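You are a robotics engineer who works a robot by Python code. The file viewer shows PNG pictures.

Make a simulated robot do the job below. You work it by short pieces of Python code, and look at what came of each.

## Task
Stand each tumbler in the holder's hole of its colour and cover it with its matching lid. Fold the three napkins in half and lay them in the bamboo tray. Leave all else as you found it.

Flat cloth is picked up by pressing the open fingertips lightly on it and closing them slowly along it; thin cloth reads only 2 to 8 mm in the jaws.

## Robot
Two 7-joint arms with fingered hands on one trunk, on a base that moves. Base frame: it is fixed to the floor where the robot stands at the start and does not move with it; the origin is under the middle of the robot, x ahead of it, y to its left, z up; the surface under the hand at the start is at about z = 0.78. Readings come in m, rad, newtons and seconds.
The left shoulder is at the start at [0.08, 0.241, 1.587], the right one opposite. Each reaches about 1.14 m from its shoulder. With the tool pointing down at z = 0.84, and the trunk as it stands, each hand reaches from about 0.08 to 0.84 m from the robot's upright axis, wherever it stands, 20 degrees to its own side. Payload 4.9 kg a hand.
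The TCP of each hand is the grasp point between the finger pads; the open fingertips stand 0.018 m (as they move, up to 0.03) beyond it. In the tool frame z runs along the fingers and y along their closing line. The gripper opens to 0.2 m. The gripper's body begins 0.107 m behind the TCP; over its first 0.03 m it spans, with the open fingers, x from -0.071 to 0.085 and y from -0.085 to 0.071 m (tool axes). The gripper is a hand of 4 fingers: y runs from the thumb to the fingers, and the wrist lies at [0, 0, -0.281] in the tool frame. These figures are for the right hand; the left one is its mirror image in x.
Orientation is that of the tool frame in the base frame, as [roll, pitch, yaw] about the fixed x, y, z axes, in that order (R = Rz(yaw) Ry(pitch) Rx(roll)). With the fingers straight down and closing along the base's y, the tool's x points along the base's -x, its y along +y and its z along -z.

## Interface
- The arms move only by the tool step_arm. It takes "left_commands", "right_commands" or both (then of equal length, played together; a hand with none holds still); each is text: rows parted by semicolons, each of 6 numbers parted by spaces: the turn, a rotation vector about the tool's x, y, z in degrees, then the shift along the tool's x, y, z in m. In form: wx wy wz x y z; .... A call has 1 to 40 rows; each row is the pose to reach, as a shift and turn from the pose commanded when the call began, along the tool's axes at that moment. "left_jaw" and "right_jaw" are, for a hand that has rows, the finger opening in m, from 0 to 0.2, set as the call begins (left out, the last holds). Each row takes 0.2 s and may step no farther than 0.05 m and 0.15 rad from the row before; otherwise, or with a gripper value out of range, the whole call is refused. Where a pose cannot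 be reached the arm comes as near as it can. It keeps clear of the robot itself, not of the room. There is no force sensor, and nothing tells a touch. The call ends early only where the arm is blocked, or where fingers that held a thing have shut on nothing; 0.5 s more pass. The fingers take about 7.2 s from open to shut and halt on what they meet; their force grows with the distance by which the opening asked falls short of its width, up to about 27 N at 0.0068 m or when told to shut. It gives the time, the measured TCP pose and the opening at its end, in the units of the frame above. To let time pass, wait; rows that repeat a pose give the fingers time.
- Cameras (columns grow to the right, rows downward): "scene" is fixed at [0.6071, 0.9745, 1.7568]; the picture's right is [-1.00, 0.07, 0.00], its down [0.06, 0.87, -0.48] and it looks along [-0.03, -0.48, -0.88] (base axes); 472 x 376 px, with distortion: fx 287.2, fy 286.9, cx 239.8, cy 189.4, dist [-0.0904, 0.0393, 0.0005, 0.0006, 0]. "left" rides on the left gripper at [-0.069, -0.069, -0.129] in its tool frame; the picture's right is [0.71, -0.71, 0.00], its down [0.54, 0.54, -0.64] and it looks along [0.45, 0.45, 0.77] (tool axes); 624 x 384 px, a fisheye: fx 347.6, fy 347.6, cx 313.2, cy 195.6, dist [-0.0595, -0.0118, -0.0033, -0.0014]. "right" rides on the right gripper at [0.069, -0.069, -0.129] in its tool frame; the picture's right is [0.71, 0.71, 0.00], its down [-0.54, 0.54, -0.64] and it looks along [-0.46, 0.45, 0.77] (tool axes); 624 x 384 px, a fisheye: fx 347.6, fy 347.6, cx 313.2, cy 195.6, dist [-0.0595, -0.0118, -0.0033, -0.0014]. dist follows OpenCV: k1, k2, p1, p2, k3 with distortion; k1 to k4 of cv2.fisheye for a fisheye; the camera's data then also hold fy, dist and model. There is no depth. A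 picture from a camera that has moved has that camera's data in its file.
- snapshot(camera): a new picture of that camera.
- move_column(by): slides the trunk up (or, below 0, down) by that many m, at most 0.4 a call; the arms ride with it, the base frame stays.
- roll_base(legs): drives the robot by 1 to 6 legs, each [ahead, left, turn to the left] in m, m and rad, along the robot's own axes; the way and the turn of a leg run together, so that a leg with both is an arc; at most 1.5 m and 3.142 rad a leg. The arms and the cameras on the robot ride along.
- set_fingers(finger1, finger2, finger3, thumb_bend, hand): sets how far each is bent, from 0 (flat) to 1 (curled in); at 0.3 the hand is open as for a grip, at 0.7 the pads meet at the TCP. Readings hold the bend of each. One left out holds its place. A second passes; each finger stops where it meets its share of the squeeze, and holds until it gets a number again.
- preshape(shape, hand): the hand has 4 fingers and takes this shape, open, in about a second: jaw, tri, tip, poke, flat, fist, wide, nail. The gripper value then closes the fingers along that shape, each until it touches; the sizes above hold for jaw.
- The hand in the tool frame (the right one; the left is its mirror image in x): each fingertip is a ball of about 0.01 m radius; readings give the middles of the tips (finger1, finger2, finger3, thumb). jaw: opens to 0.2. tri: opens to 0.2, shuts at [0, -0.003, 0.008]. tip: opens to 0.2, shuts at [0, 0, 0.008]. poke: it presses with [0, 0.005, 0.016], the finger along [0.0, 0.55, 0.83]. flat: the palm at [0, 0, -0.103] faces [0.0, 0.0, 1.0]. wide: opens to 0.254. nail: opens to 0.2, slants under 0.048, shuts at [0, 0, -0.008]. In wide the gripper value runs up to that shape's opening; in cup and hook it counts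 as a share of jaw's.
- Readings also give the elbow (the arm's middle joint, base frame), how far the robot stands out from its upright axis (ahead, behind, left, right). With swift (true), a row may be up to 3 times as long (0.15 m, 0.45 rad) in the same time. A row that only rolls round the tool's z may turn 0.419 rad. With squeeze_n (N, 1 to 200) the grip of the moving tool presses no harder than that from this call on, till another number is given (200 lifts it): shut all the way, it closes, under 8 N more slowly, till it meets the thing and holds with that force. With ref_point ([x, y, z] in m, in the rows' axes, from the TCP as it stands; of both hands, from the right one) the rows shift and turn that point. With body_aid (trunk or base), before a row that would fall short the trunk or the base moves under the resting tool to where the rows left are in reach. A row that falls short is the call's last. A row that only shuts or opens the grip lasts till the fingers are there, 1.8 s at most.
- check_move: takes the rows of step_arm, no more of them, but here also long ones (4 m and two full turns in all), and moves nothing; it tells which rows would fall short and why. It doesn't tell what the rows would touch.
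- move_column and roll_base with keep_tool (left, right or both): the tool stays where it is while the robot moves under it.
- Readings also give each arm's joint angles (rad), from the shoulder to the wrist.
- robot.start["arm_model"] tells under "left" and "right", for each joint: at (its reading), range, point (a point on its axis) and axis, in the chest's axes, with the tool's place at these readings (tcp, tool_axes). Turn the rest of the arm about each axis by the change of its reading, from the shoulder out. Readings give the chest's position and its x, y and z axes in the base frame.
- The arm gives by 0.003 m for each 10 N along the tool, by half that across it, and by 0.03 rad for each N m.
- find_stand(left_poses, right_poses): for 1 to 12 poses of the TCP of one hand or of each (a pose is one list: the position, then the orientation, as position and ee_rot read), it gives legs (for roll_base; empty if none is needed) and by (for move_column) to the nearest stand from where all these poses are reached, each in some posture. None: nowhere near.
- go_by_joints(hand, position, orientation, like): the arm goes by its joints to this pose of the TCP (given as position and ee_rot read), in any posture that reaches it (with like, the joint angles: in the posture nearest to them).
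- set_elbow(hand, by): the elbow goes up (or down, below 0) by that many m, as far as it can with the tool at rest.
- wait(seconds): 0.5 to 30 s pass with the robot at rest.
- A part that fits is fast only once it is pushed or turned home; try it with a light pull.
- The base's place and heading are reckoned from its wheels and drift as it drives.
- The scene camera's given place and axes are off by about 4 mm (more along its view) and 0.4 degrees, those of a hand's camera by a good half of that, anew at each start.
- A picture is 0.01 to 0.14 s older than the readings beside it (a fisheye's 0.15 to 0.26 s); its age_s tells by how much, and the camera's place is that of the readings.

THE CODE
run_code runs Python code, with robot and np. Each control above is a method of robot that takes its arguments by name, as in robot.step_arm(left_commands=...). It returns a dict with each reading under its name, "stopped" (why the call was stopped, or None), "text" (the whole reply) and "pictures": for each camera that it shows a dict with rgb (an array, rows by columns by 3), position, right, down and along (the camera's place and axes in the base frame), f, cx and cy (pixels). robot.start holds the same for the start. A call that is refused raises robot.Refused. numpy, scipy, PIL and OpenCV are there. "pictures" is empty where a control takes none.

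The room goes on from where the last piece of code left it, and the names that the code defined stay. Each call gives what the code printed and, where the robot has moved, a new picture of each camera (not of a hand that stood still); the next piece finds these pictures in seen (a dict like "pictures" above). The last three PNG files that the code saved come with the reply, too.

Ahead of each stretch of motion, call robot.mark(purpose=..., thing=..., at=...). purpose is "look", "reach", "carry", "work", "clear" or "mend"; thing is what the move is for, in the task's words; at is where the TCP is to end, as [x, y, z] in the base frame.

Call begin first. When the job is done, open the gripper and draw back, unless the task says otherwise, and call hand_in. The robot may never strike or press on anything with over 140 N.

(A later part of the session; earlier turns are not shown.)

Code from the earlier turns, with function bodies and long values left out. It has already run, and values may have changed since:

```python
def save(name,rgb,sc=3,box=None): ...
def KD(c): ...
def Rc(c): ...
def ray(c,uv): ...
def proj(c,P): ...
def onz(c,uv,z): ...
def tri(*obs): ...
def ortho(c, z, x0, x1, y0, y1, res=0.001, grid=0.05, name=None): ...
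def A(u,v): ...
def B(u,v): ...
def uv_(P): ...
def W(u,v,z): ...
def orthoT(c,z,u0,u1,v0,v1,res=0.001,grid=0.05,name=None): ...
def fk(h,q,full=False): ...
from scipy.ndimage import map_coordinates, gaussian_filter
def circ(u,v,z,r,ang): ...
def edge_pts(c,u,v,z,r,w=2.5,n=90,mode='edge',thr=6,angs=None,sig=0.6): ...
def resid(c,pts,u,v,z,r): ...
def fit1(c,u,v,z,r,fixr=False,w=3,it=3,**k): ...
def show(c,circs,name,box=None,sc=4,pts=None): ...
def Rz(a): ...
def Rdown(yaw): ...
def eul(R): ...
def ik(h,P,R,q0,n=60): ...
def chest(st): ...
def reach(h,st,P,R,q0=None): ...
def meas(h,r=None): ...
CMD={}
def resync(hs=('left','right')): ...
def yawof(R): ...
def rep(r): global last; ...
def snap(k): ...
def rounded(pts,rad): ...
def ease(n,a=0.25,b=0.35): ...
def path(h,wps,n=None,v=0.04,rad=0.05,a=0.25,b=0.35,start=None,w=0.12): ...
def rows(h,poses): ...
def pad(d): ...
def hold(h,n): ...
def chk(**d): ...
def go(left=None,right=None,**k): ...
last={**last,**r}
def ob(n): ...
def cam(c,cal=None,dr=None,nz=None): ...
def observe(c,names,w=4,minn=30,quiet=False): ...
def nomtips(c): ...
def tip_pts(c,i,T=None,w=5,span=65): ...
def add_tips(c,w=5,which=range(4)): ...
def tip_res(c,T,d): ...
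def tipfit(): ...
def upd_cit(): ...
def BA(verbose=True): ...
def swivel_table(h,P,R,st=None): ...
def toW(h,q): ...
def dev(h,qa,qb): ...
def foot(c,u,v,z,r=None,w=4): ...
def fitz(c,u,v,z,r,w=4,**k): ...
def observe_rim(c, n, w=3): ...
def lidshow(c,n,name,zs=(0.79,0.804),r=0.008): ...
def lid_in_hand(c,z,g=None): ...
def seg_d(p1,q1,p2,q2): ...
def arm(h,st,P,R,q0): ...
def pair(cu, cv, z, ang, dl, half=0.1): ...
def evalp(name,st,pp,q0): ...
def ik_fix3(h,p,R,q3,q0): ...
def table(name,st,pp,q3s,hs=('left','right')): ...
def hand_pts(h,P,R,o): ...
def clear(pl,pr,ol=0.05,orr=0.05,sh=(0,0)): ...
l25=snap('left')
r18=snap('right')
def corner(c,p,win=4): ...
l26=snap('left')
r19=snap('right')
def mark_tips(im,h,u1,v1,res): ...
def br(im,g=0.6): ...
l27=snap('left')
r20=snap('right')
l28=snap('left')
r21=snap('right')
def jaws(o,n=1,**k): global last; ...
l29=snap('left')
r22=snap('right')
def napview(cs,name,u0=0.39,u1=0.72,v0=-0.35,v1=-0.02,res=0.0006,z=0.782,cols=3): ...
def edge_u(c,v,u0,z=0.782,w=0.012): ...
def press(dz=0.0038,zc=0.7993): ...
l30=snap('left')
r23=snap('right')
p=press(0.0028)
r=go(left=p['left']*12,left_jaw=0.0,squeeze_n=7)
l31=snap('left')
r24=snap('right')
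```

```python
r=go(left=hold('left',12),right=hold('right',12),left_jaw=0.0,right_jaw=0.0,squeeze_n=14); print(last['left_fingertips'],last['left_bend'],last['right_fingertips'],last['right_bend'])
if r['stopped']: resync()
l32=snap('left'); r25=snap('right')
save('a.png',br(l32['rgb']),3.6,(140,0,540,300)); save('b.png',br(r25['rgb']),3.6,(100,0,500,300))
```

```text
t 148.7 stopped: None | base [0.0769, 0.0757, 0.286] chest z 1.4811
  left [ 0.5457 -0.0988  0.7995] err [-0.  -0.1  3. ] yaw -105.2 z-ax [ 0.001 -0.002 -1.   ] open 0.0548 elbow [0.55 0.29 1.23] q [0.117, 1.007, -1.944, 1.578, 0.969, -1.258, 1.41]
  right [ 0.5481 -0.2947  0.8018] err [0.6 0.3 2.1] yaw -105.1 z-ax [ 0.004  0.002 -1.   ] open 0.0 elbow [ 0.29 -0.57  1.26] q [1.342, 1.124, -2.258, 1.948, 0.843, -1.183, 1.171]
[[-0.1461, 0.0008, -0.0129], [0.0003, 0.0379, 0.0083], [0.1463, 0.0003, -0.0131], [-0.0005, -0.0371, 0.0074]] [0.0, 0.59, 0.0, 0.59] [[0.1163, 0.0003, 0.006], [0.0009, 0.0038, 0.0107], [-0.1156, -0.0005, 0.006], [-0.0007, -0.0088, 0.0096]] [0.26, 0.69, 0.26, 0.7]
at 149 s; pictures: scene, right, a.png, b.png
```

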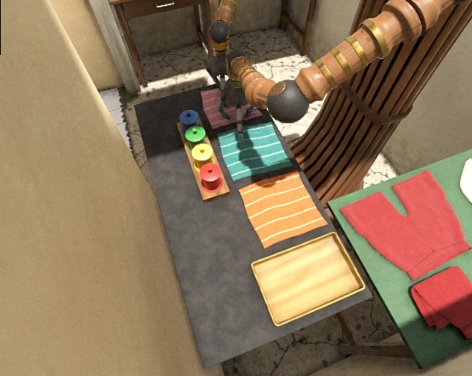

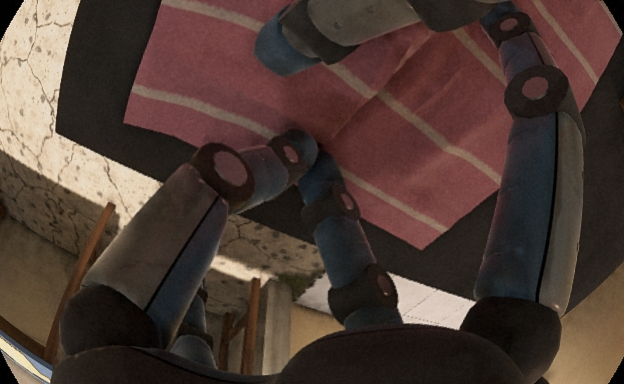

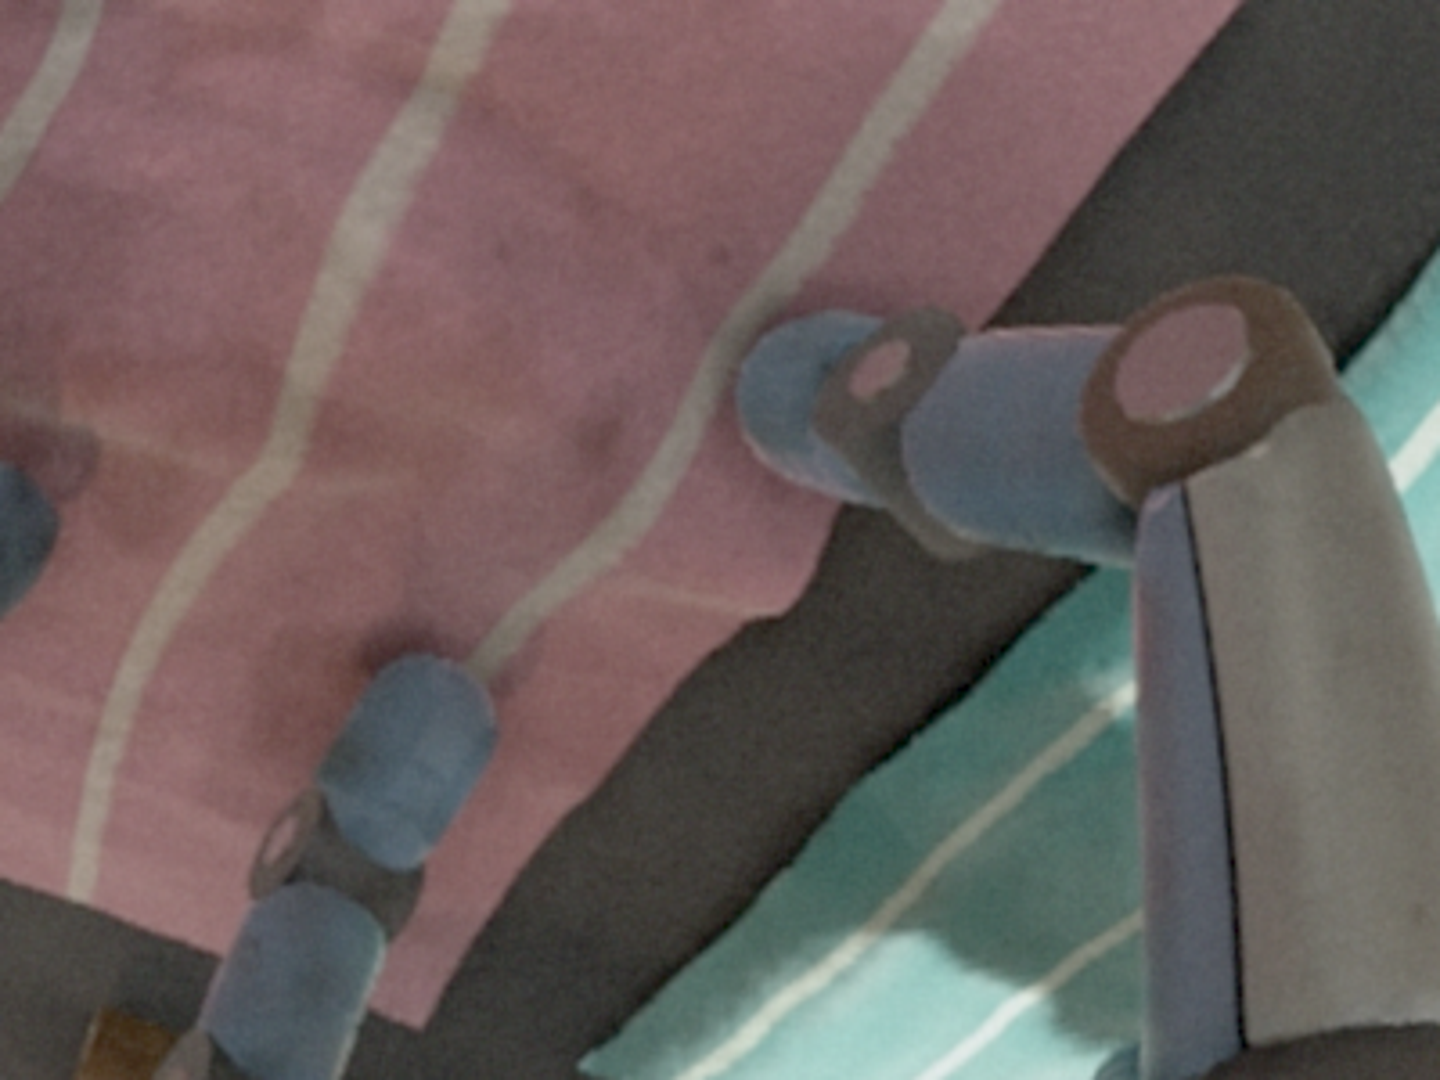

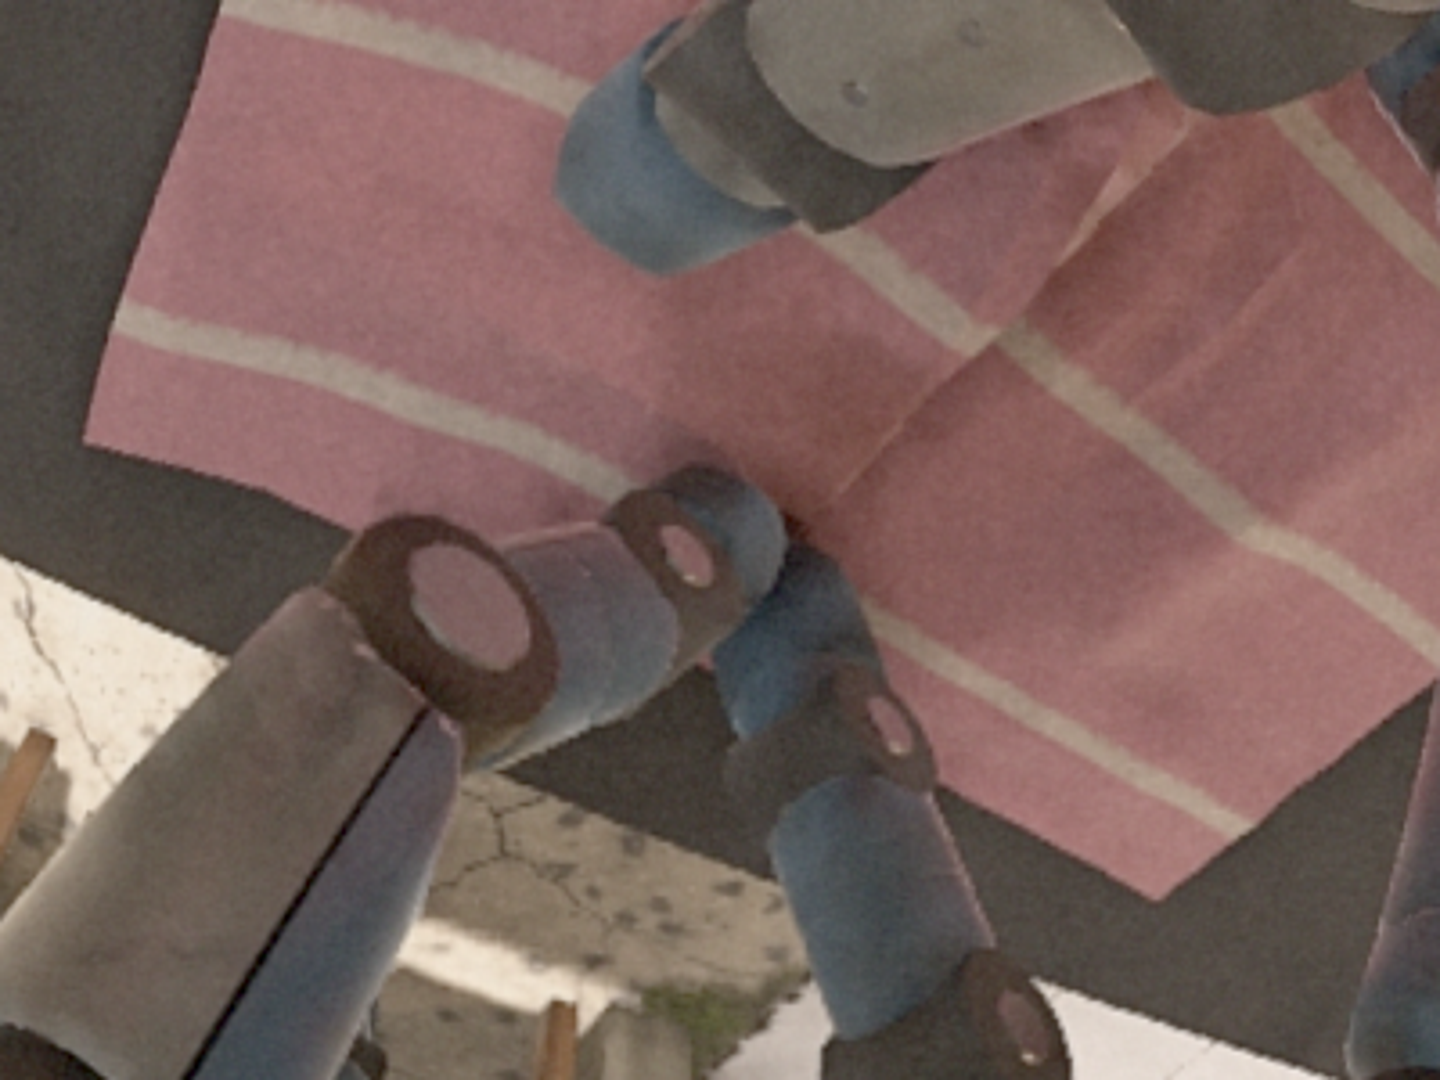

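```python
P0,R0=CMD['left']; pl=[(np.r_[P0[:2],z],R0) for z in np.linspace(0.7968,0.798,5)]; pl+=[pl[-1]]*8
r=go(left=pl); print(last['left_fingertips'],last['left_bend'],last['right_fingertips'],last['right_bend'])
if r['stopped']: resync()
l33=snap('left'); r26=snap('right')
save('a.png',br(l33['rgb']),3.6,(140,0,540,300))
```

```text
t 151.4 stopped: None | base [0.0769, 0.0757, 0.286] chest z 1.4811
  left [ 0.5459 -0.0988  0.7996] err [ 0.2 -0.2  1.6] yaw -105.2 z-ax [-0.001 -0.002 -1.   ] open 0.0546 elbow [0.55 0.29 1.23] q [0.117, 1.007, -1.943, 1.578, 0.97, -1.258, 1.408]
  right [ 0.5481 -0.2947  0.8018] err [0.6 0.3 2.1] yaw -105.1 z-ax [ 0.004  0.002 -1.   ] open 0.0 elbow [ 0.29 -0.57  1.26] q [1.344, 1.124, -2.26, 1.948, 0.843, -1.183, 1.171]
[[-0.1461, 0.0008, -0.0129], [0.0003, 0.0379, 0.0083], [0.1463, 0.0003, -0.0131], [-0.0005, -0.0371, 0.0074]] [0.0, 0.59, 0.0, 0.59] [[0.1163, 0.0003, 0.006], [0.0009, 0.0038, 0.0107], [-0.1156, -0.0005, 0.006], [-0.0007, -0.0088, 0.0096]] [0.26, 0.69, 0.26, 0.7]
at 151 s; pictures: scene, a.png
```

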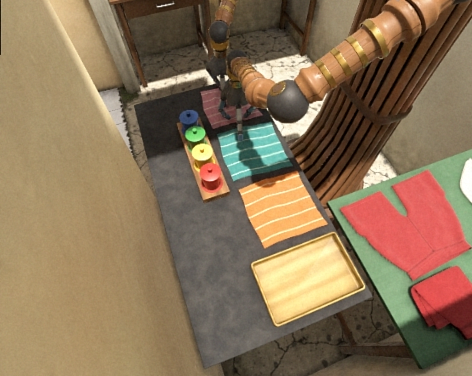

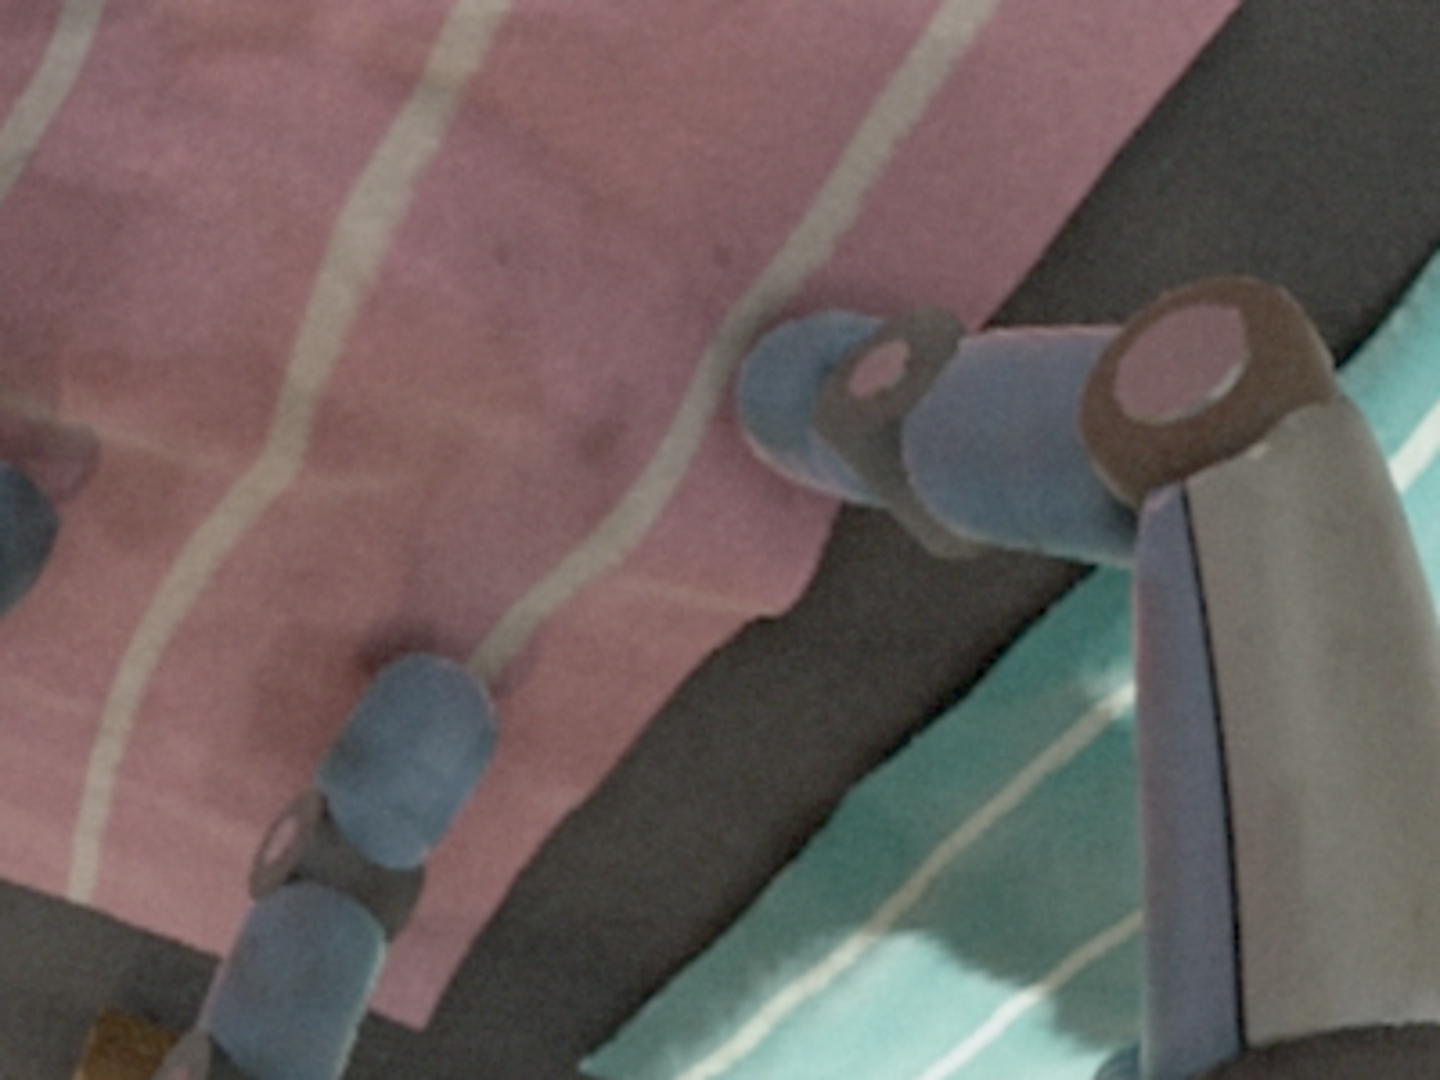

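```python
P0,R0=CMD['left']; pl=[(np.r_[P0[:2],0.7972],R0)]*12
r=go(left=pl,left_jaw=0.0,squeeze_n=200); print(last['left_fingertips'],last['left_bend'],last['right_fingertips'],last['right_bend'])
if r['stopped']: resync()
l34=snap('left'); r27=snap('right')
save('a.png',br(l34['rgb']),3.6,(140,0,540,300))
```

```text
t 153.9 stopped: None | base [0.0769, 0.0757, 0.286] chest z 1.4811
  left [ 0.5461 -0.0988  0.7994] err [ 0.4 -0.1  2.2] yaw -105.2 z-ax [ 0.001 -0.003 -1.   ] open 0.0555 elbow [0.55 0.29 1.23] q [0.117, 1.007, -1.943, 1.578, 0.969, -1.258, 1.408]
  right [ 0.5481 -0.2947  0.8018] err [0.6 0.3 2.1] yaw -105.1 z-ax [ 0.004  0.002 -1.   ] open 0.0 elbow [ 0.29 -0.57  1.26] q [1.344, 1.124, -2.258, 1.948, 0.843, -1.183, 1.171]
[[-0.1461, 0.0008, -0.0129], [-0.0006, 0.0373, 0.0077], [0.1463, 0.0003, -0.0131], [-0.0005, -0.0371, 0.0074]] [0.0, 0.59, 0.0, 0.59] [[0.1163, 0.0003, 0.006], [0.0009, 0.0038, 0.0107], [-0.1156, -0.0005, 0.006], [-0.0007, -0.0088, 0.0096]] [0.26, 0.69, 0.26, 0.7]
at 154 s; pictures: scene, a.png
```

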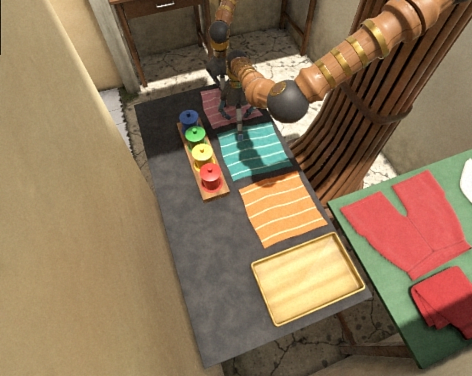

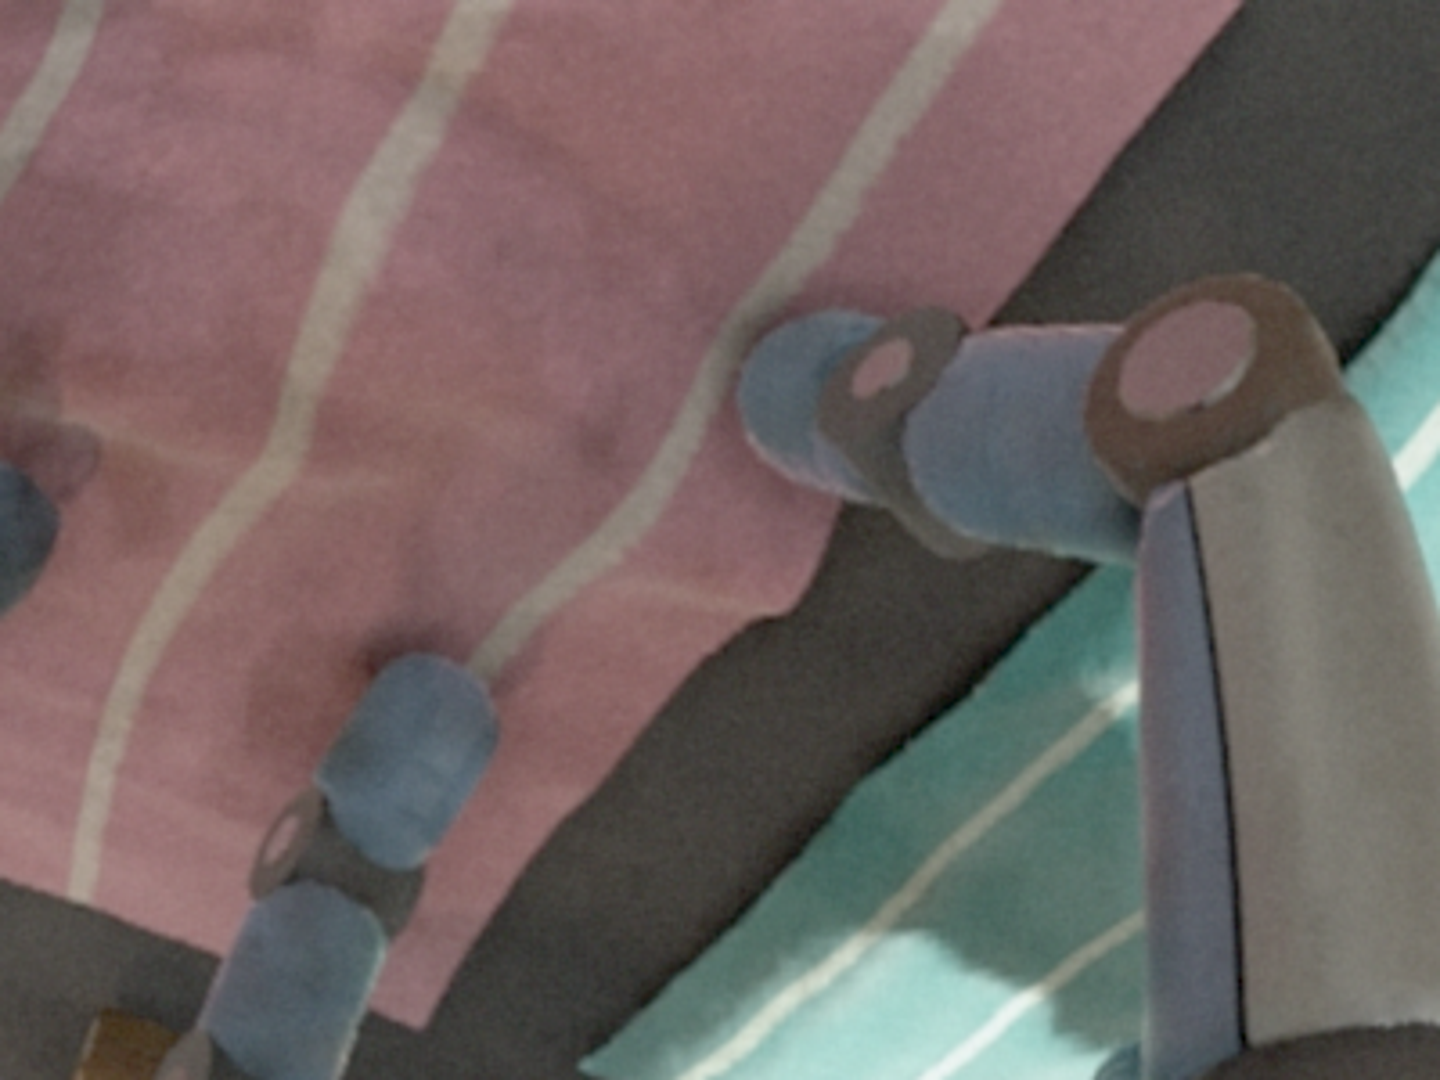

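```python
P0,R0=CMD['left']; pl=[(np.r_[P0[:2],0.8000],R0)]*10
r=go(left=pl,left_jaw=0.0,squeeze_n=14); print(last['left_fingertips'],last['left_bend'],last['right_fingertips'],last['right_bend'])
if r['stopped']: resync()
l35=snap('left'); r28=snap('right')
save('a.png',br(l35['rgb']),3.6,(140,0,540,300))
```

```text
t 156.0 stopped: None | base [0.0769, 0.0757, 0.286] chest z 1.481
  left [ 0.5461 -0.0988  0.7992] err [ 0.4 -0.1 -0.8] yaw -105.1 z-ax [ 0.001 -0.002 -1.   ] open 0.0565 elbow [0.55 0.29 1.23] q [0.119, 1.005, -1.944, 1.58, 0.965, -1.258, 1.412]
  right [ 0.5482 -0.2948  0.8018] err [0.7 0.3 2.1] yaw -105.1 z-ax [ 0.004  0.002 -1.   ] open 0.0 elbow [ 0.29 -0.57  1.26] q [1.344, 1.124, -2.26, 1.95, 0.843, -1.183, 1.173]
[[-0.1461, 0.0008, -0.0129], [-0.0006, 0.0373, 0.0077], [0.1463, 0.0003, -0.0131], [-0.0005, -0.0371, 0.0074]] [0.0, 0.59, 0.0, 0.58] [[0.1163, 0.0003, 0.006], [0.0009, 0.0038, 0.0107], [-0.1156, -0.0005, 0.006], [-0.0007, -0.0088, 0.0096]] [0.26, 0.69, 0.26, 0.7]
at 156 s; pictures: scene, a.png
```

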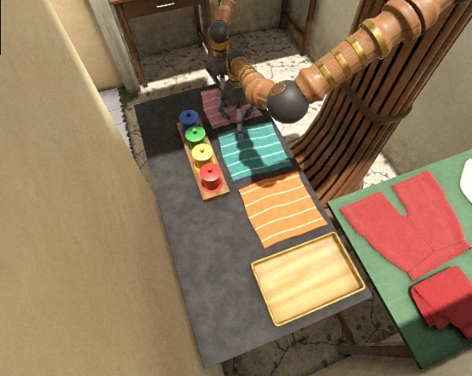

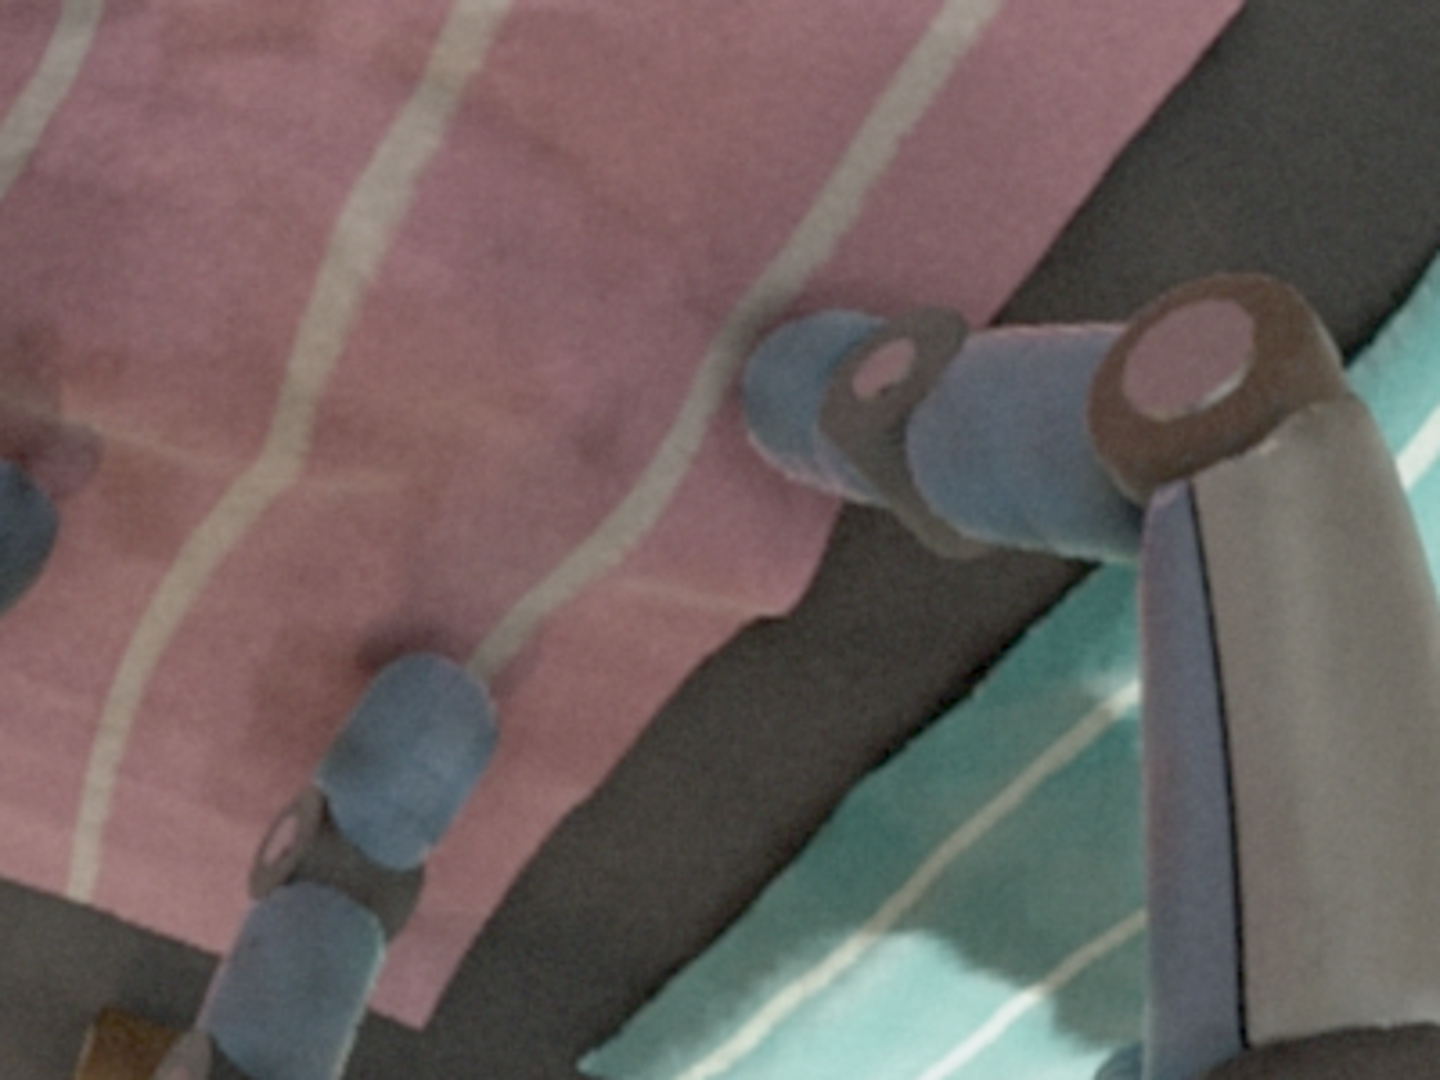

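```python
P0,R0=CMD['left']; pl=[(np.r_[P0[:2],z],R0) for z in(0.8007,0.8014,0.802)]; pl+=[pl[-1]]*8
r=go(left=pl); print(last['left_fingertips'],last['left_bend'],last['right_fingertips'],last['right_bend'])
l36=snap('left')
save('a.png',br(l36['rgb']),3.6,(140,0,540,300))
```

```text
t 158.3 stopped: None | base [0.0769, 0.0758, 0.286] chest z 1.481
  left [ 0.5449 -0.0983  0.7996] err [-0.8  0.4 -2.4] yaw -105.3 z-ax [ 0.002 -0.    -1.   ] open 0.0552 elbow [0.55 0.29 1.23] q [0.119, 1.005, -1.944, 1.583, 0.965, -1.262, 1.412]
  right [ 0.5482 -0.2947  0.8018] err [0.7 0.4 2.1] yaw -105.1 z-ax [ 0.004  0.002 -1.   ] open 0.0 elbow [ 0.29 -0.57  1.26] q [1.344, 1.124, -2.26, 1.95, 0.843, -1.183, 1.173]
[[-0.1461, 0.0008, -0.0129], [-0.0006, 0.0381, 0.0078], [0.1463, 0.0003, -0.0131], [-0.0005, -0.0371, 0.0074]] [0.0, 0.59, 0.0, 0.59] [[0.1163, 0.0003, 0.006], [0.0009, 0.0038, 0.0107], [-0.1156, -0.0005, 0.006], [-0.0007, -0.0088, 0.0096]] [0.26, 0.69, 0.26, 0.7]
at 158 s; pictures: scene, a.png
```

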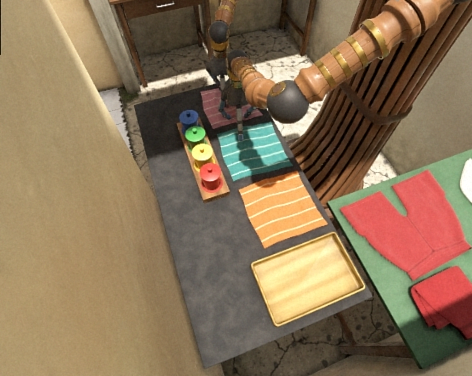

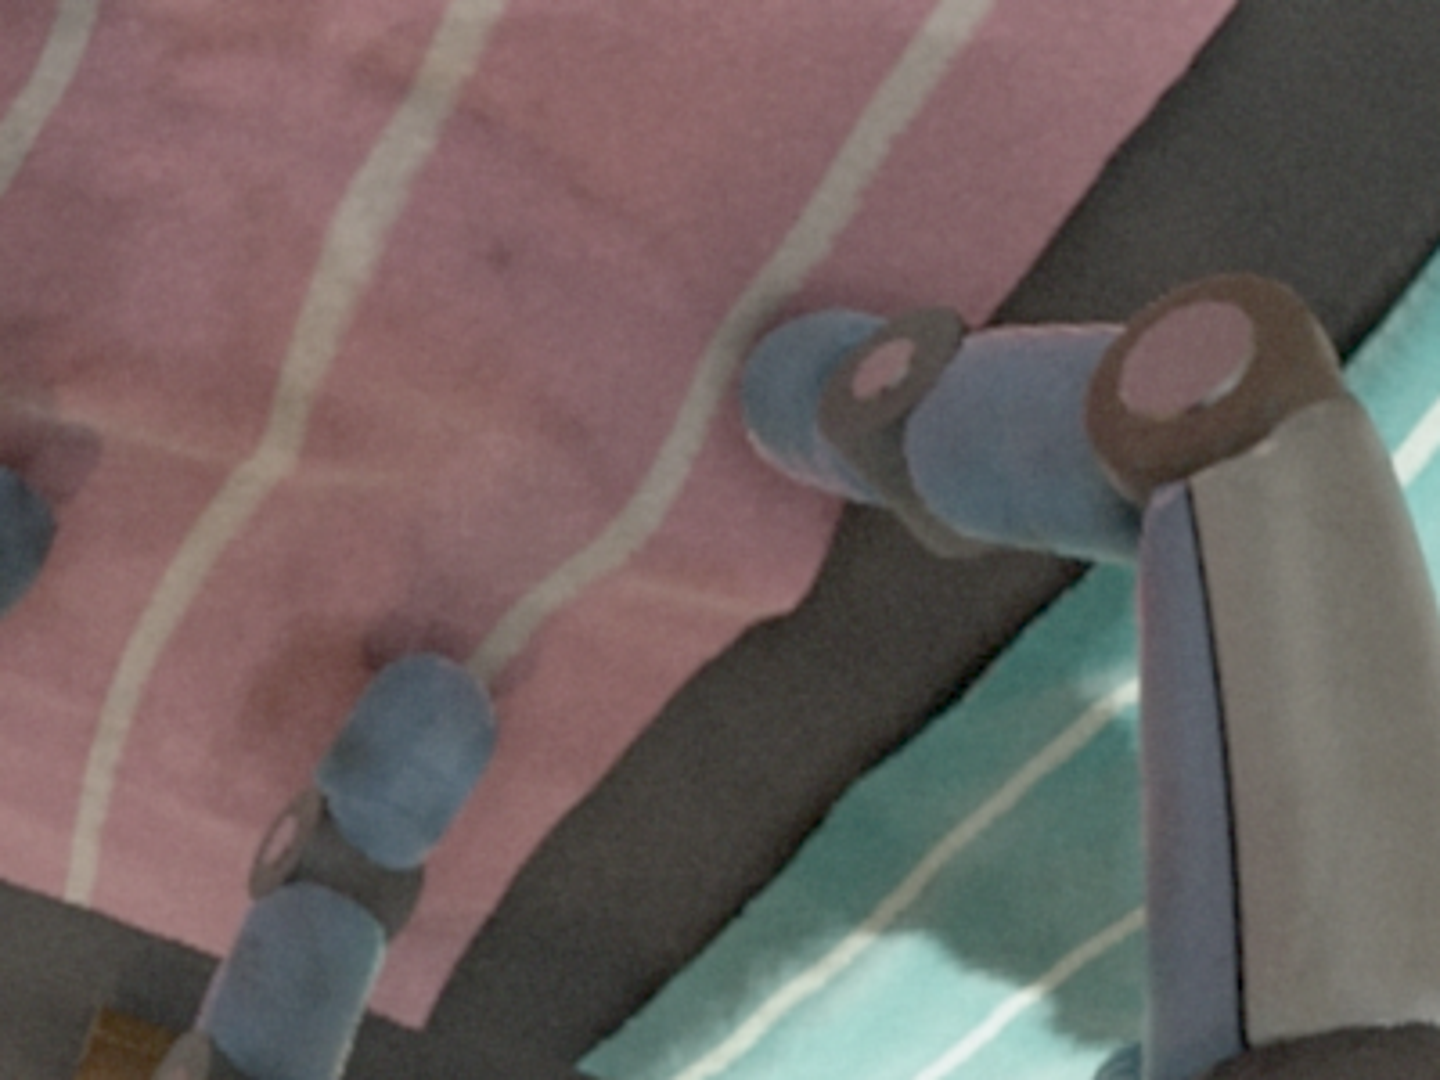

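```python
P0,R0=CMD['left']; pl=[(np.r_[P0[:2],z],R0) for z in(0.8026,0.8032)]; pl+=[pl[-1]]*6
r=go(left=pl); print(last['left_fingertips'],last['left_bend'],last['right_fingertips'],last['right_bend'])
l36=snap('left')
save('a.png',br(l36['rgb']),3.6,(140,0,540,300))
```

```text
t 160.6 stopped: None | base [0.0769, 0.0757, 0.286] chest z 1.481
  left [ 0.5449 -0.0981  0.7999] err [-0.9  0.6 -3.3] yaw -105.3 z-ax [-0.  0. -1.] open 0.0543 elbow [0.55 0.29 1.23] q [0.119, 1.005, -1.944, 1.583, 0.965, -1.264, 1.412]
  right [ 0.5482 -0.2948  0.8018] err [0.7 0.3 2.1] yaw -105.1 z-ax [ 0.004  0.002 -1.   ] open 0.0 elbow [ 0.29 -0.57  1.26] q [1.344, 1.124, -2.26, 1.95, 0.843, -1.183, 1.173]
[[-0.1461, 0.0008, -0.0129], [-0.0003, 0.0374, 0.0081], [0.1463, 0.0003, -0.0131], [-0.0005, -0.0371, 0.0074]] [0.0, 0.59, 0.0, 0.59] [[0.1163, 0.0003, 0.006], [0.0009, 0.0038, 0.0107], [-0.1156, -0.0005, 0.006], [-0.0007, -0.0088, 0.0096]] [0.26, 0.69, 0.26, 0.7]
at 161 s; pictures: scene, a.png
```

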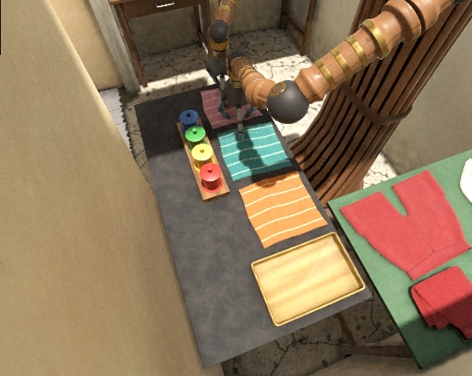

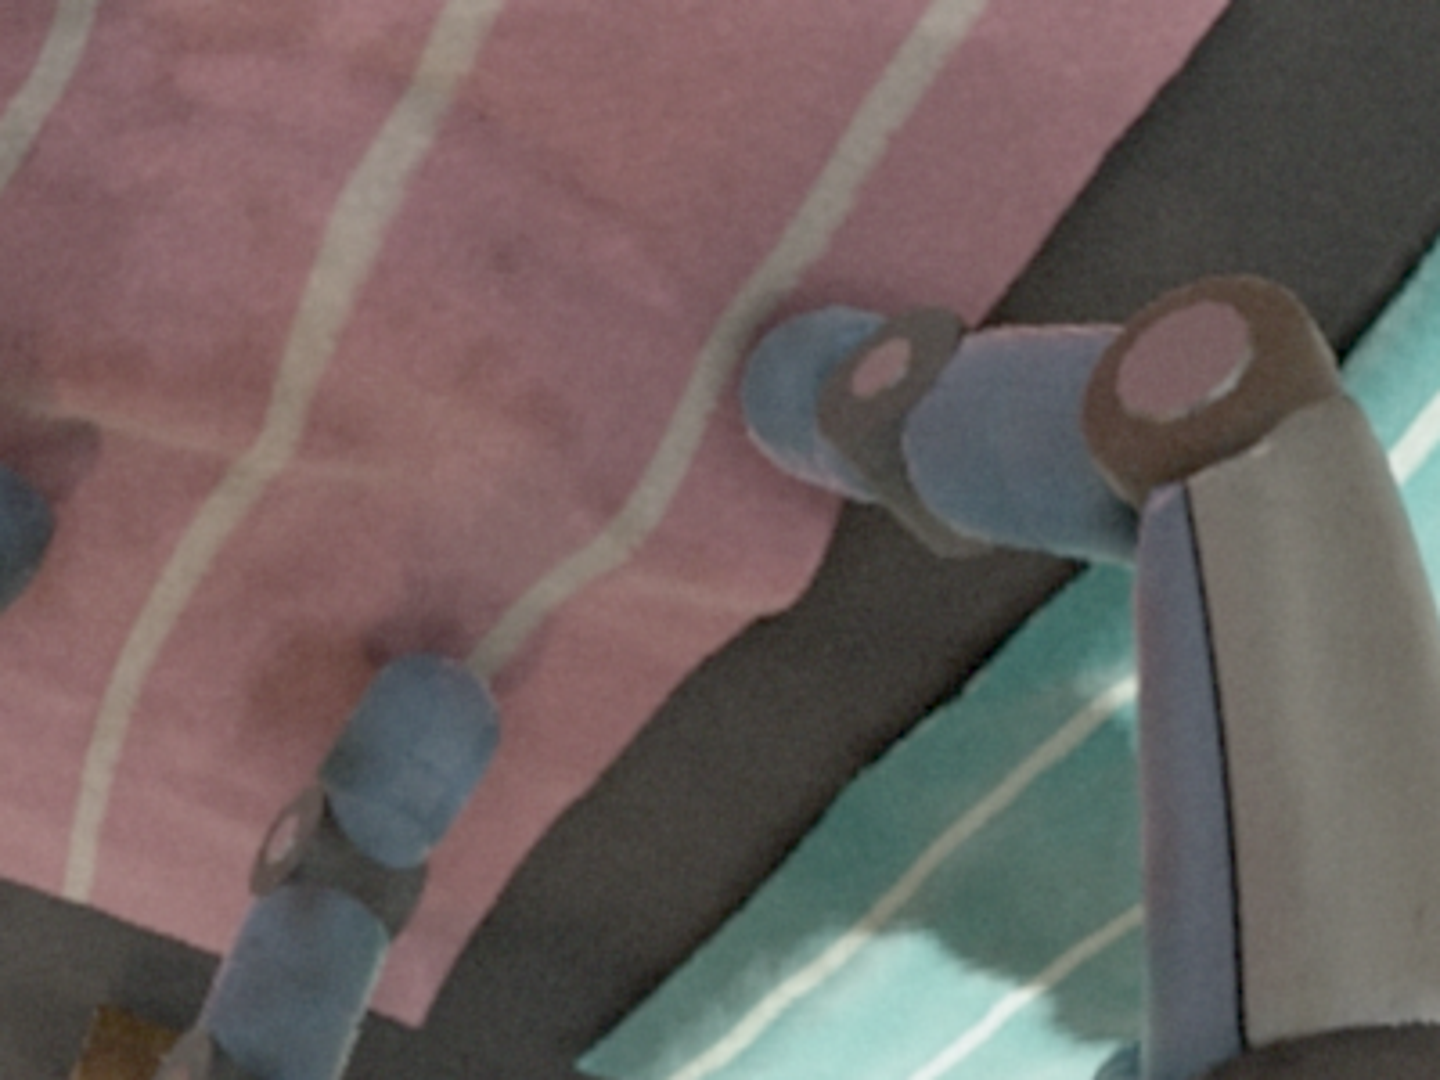

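```python
P0,R0=CMD['left']; pl=[(np.r_[P0[:2],0.8036],R0)]
r=go(left=pl,left_jaw=0.061); print(last['left_fingertips'])
if not r['stopped']:
    r=go(left=hold('left',10),left_jaw=0.0,squeeze_n=14); print(last['left_fingertips'],last['left_bend'],last['right_fingertips'],last['right_bend'])
l37=snap('left')
save('a.png',br(l37['rgb']),3.6,(140,0,540,300))
```

```text
t 161.4 stopped: None | base [0.0769, 0.0757, 0.286] chest z 1.481
  left [ 0.5455 -0.0989  0.8   ] err [-0.3 -0.2 -3.6] yaw -105.2 z-ax [ 0.001 -0.002 -1.   ] open 0.0609 elbow [0.55 0.29 1.23] q [0.119, 1.005, -1.943, 1.583, 0.963, -1.264, 1.412]
  right [ 0.5482 -0.2948  0.8018] err [0.7 0.3 2.1] yaw -105.1 z-ax [ 0.004  0.002 -1.   ] open 0.0 elbow [ 0.29 -0.57  1.26] q [1.344, 1.124, -2.26, 1.95, 0.843, -1.183, 1.173]
[[-0.1461, 0.0008, -0.0129], [-0.0004, 0.0394, 0.0073], [0.1463, 0.0003, -0.0131], [0.0006, -0.0413, 0.0077]]
t 166.0 stopped: None | base [0.0769, 0.0757, 0.286] chest z 1.481
  left [ 0.5455 -0.0992  0.802 ] err [-0.3 -0.5 -1.6] yaw -105.2 z-ax [ 0.001 -0.002 -1.   ] open 0.0 elbow [0.55 0.29 1.23] q [0.119, 1.007, -1.941, 1.585, 0.967, -1.265, 1.412]
  right [ 0.5482 -0.2948  0.8018] err [0.7 0.3 2.1] yaw -105.1 z-ax [ 0.004  0.002 -1.   ] open 0.0 elbow [ 0.29 -0.57  1.26] q [1.344, 1.124, -2.26, 1.95, 0.843, -1.183, 1.171]
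[[-0.1161, 0.0004, 0.0067], [0.0008, 0.0061, 0.0112], [0.1153, 0.0003, 0.0049], [0.0005, -0.01, 0.0116]] [0.26, 0.68, 0.26, 0.7] [[0.1163, 0.0003, 0.006], [0.0009, 0.0038, 0.0107], [-0.1156, -0.0005, 0.006], [-0.0007, -0.0088, 0.0096]] [0.26, 0.69, 0.26, 0.7]
at 166 s; pictures: scene, left, a.png
```

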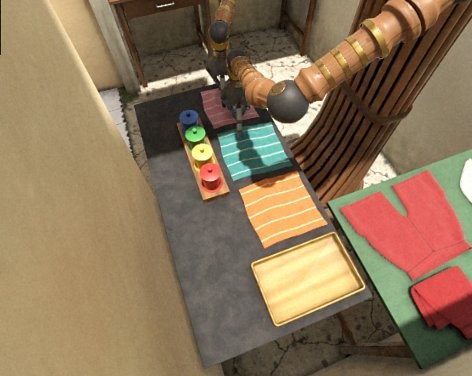

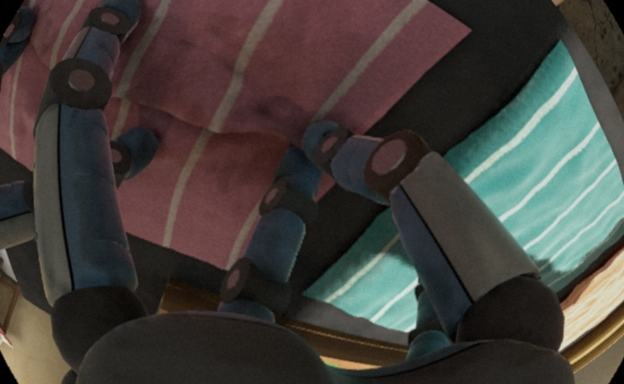

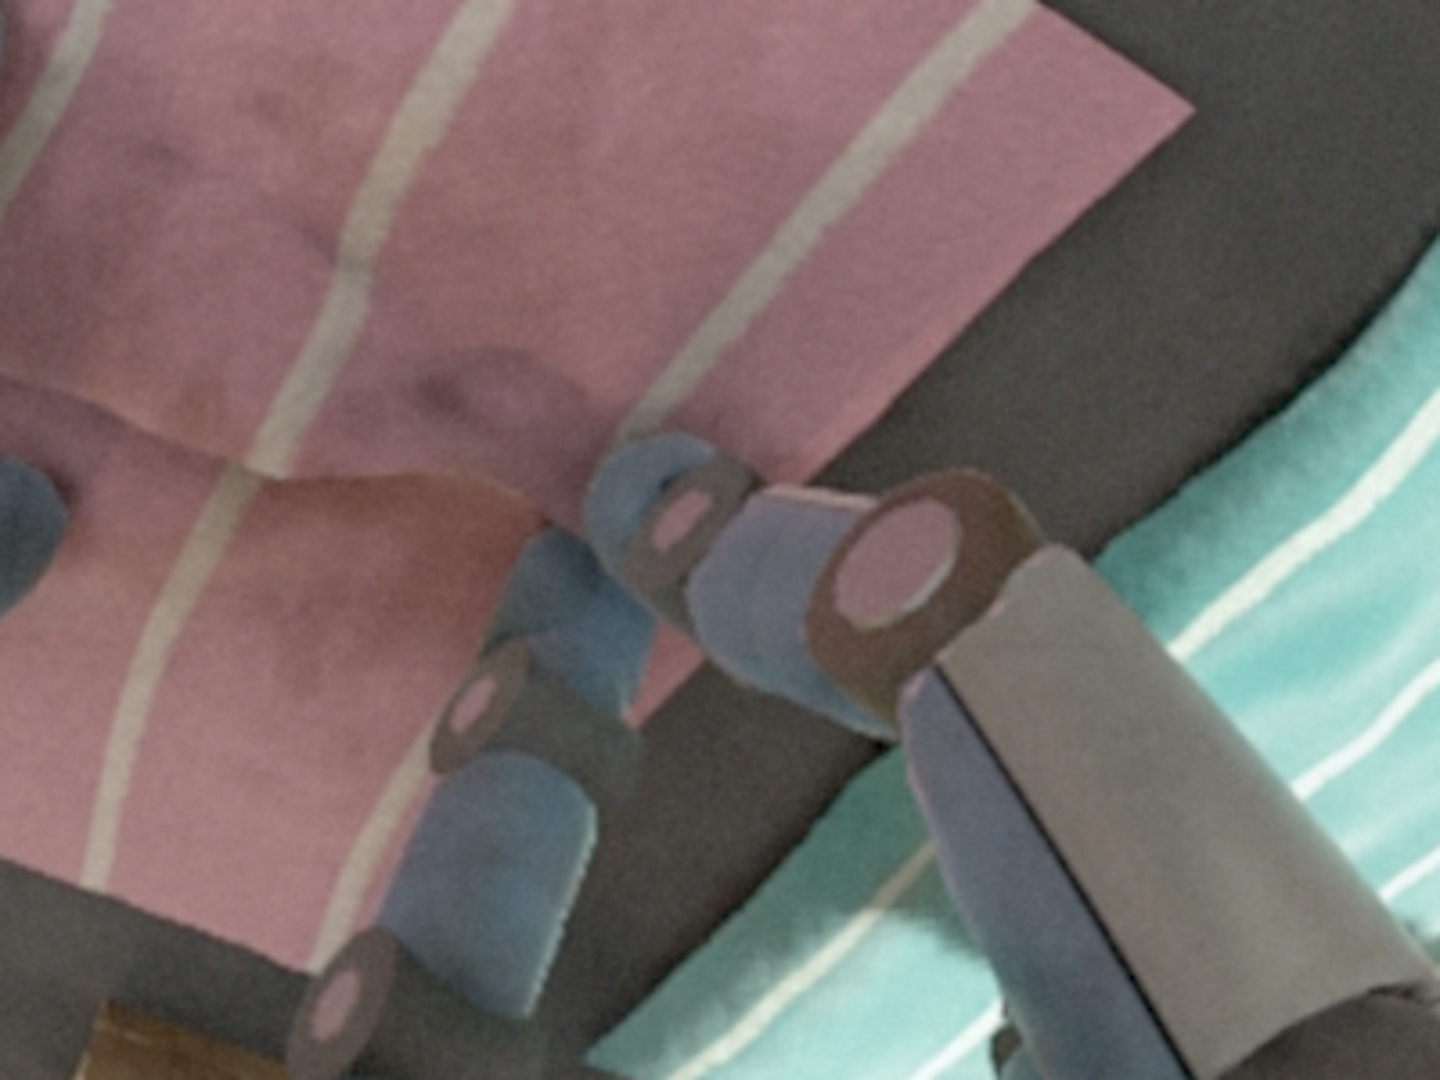

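```python
CMD['left']=(W(0.5455,-0.099,0.8000),CMD['left'][1])
r29=snap('right'); napview((l37,r29),'a.png',cols=2)
robot.mark(purpose='work',thing='purple napkin',at=[float(x) for x in W(0.5475,-0.295,0.94)])
pl=path('left',[((0.5455,-0.099,0.85),None)],n=6,a=0.5,b=0.2); pr=path('right',[((0.5475,-0.295,0.85),None)],n=6,a=0.5,b=0.2)
r=go(left=pl,right=pr); print(last['left_fingertips'],last['left_bend'],last['right_fingertips'],last['right_bend'])
l38=snap('left'); r30=snap('right'); s8=snap('scene'); save('b.png',s8['rgb'],6,(160,30,320,190))
```

```text
t 167.8 stopped: None | base [0.0769, 0.0757, 0.286] chest z 1.4806
  left [ 0.5456 -0.0993  0.85  ] err [ 0.1 -0.3  0. ] yaw -105.2 z-ax [ 0.001 -0.002 -1.   ] open 0.0 elbow [0.56 0.3  1.25] q [0.14, 1.059, -1.909, 1.686, 1.002, -1.333, 1.447]
  right [ 0.5477 -0.2943  0.8505] err [0.2 0.7 0.5] yaw -105.1 z-ax [ 0.     0.003 -1.   ] open 0.0 elbow [ 0.29 -0.58  1.29] q [1.36, 1.178, -2.21, 2.053, 0.892, -1.251, 1.192]
[[-0.1161, 0.0004, 0.0067], [0.0008, 0.0061, 0.0112], [0.1153, 0.0003, 0.0049], [0.0005, -0.01, 0.0116]] [0.26, 0.68, 0.26, 0.7] [[0.1367, 0.0006, -0.0064], [0.0006, 0.0092, 0.0106], [-0.1363, -0.0001, -0.0061], [0.0001, -0.0079, 0.0089]] [0.11, 0.69, 0.12, 0.7]
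at 168 s; pictures: scene, right, left, a.png, b.png
```

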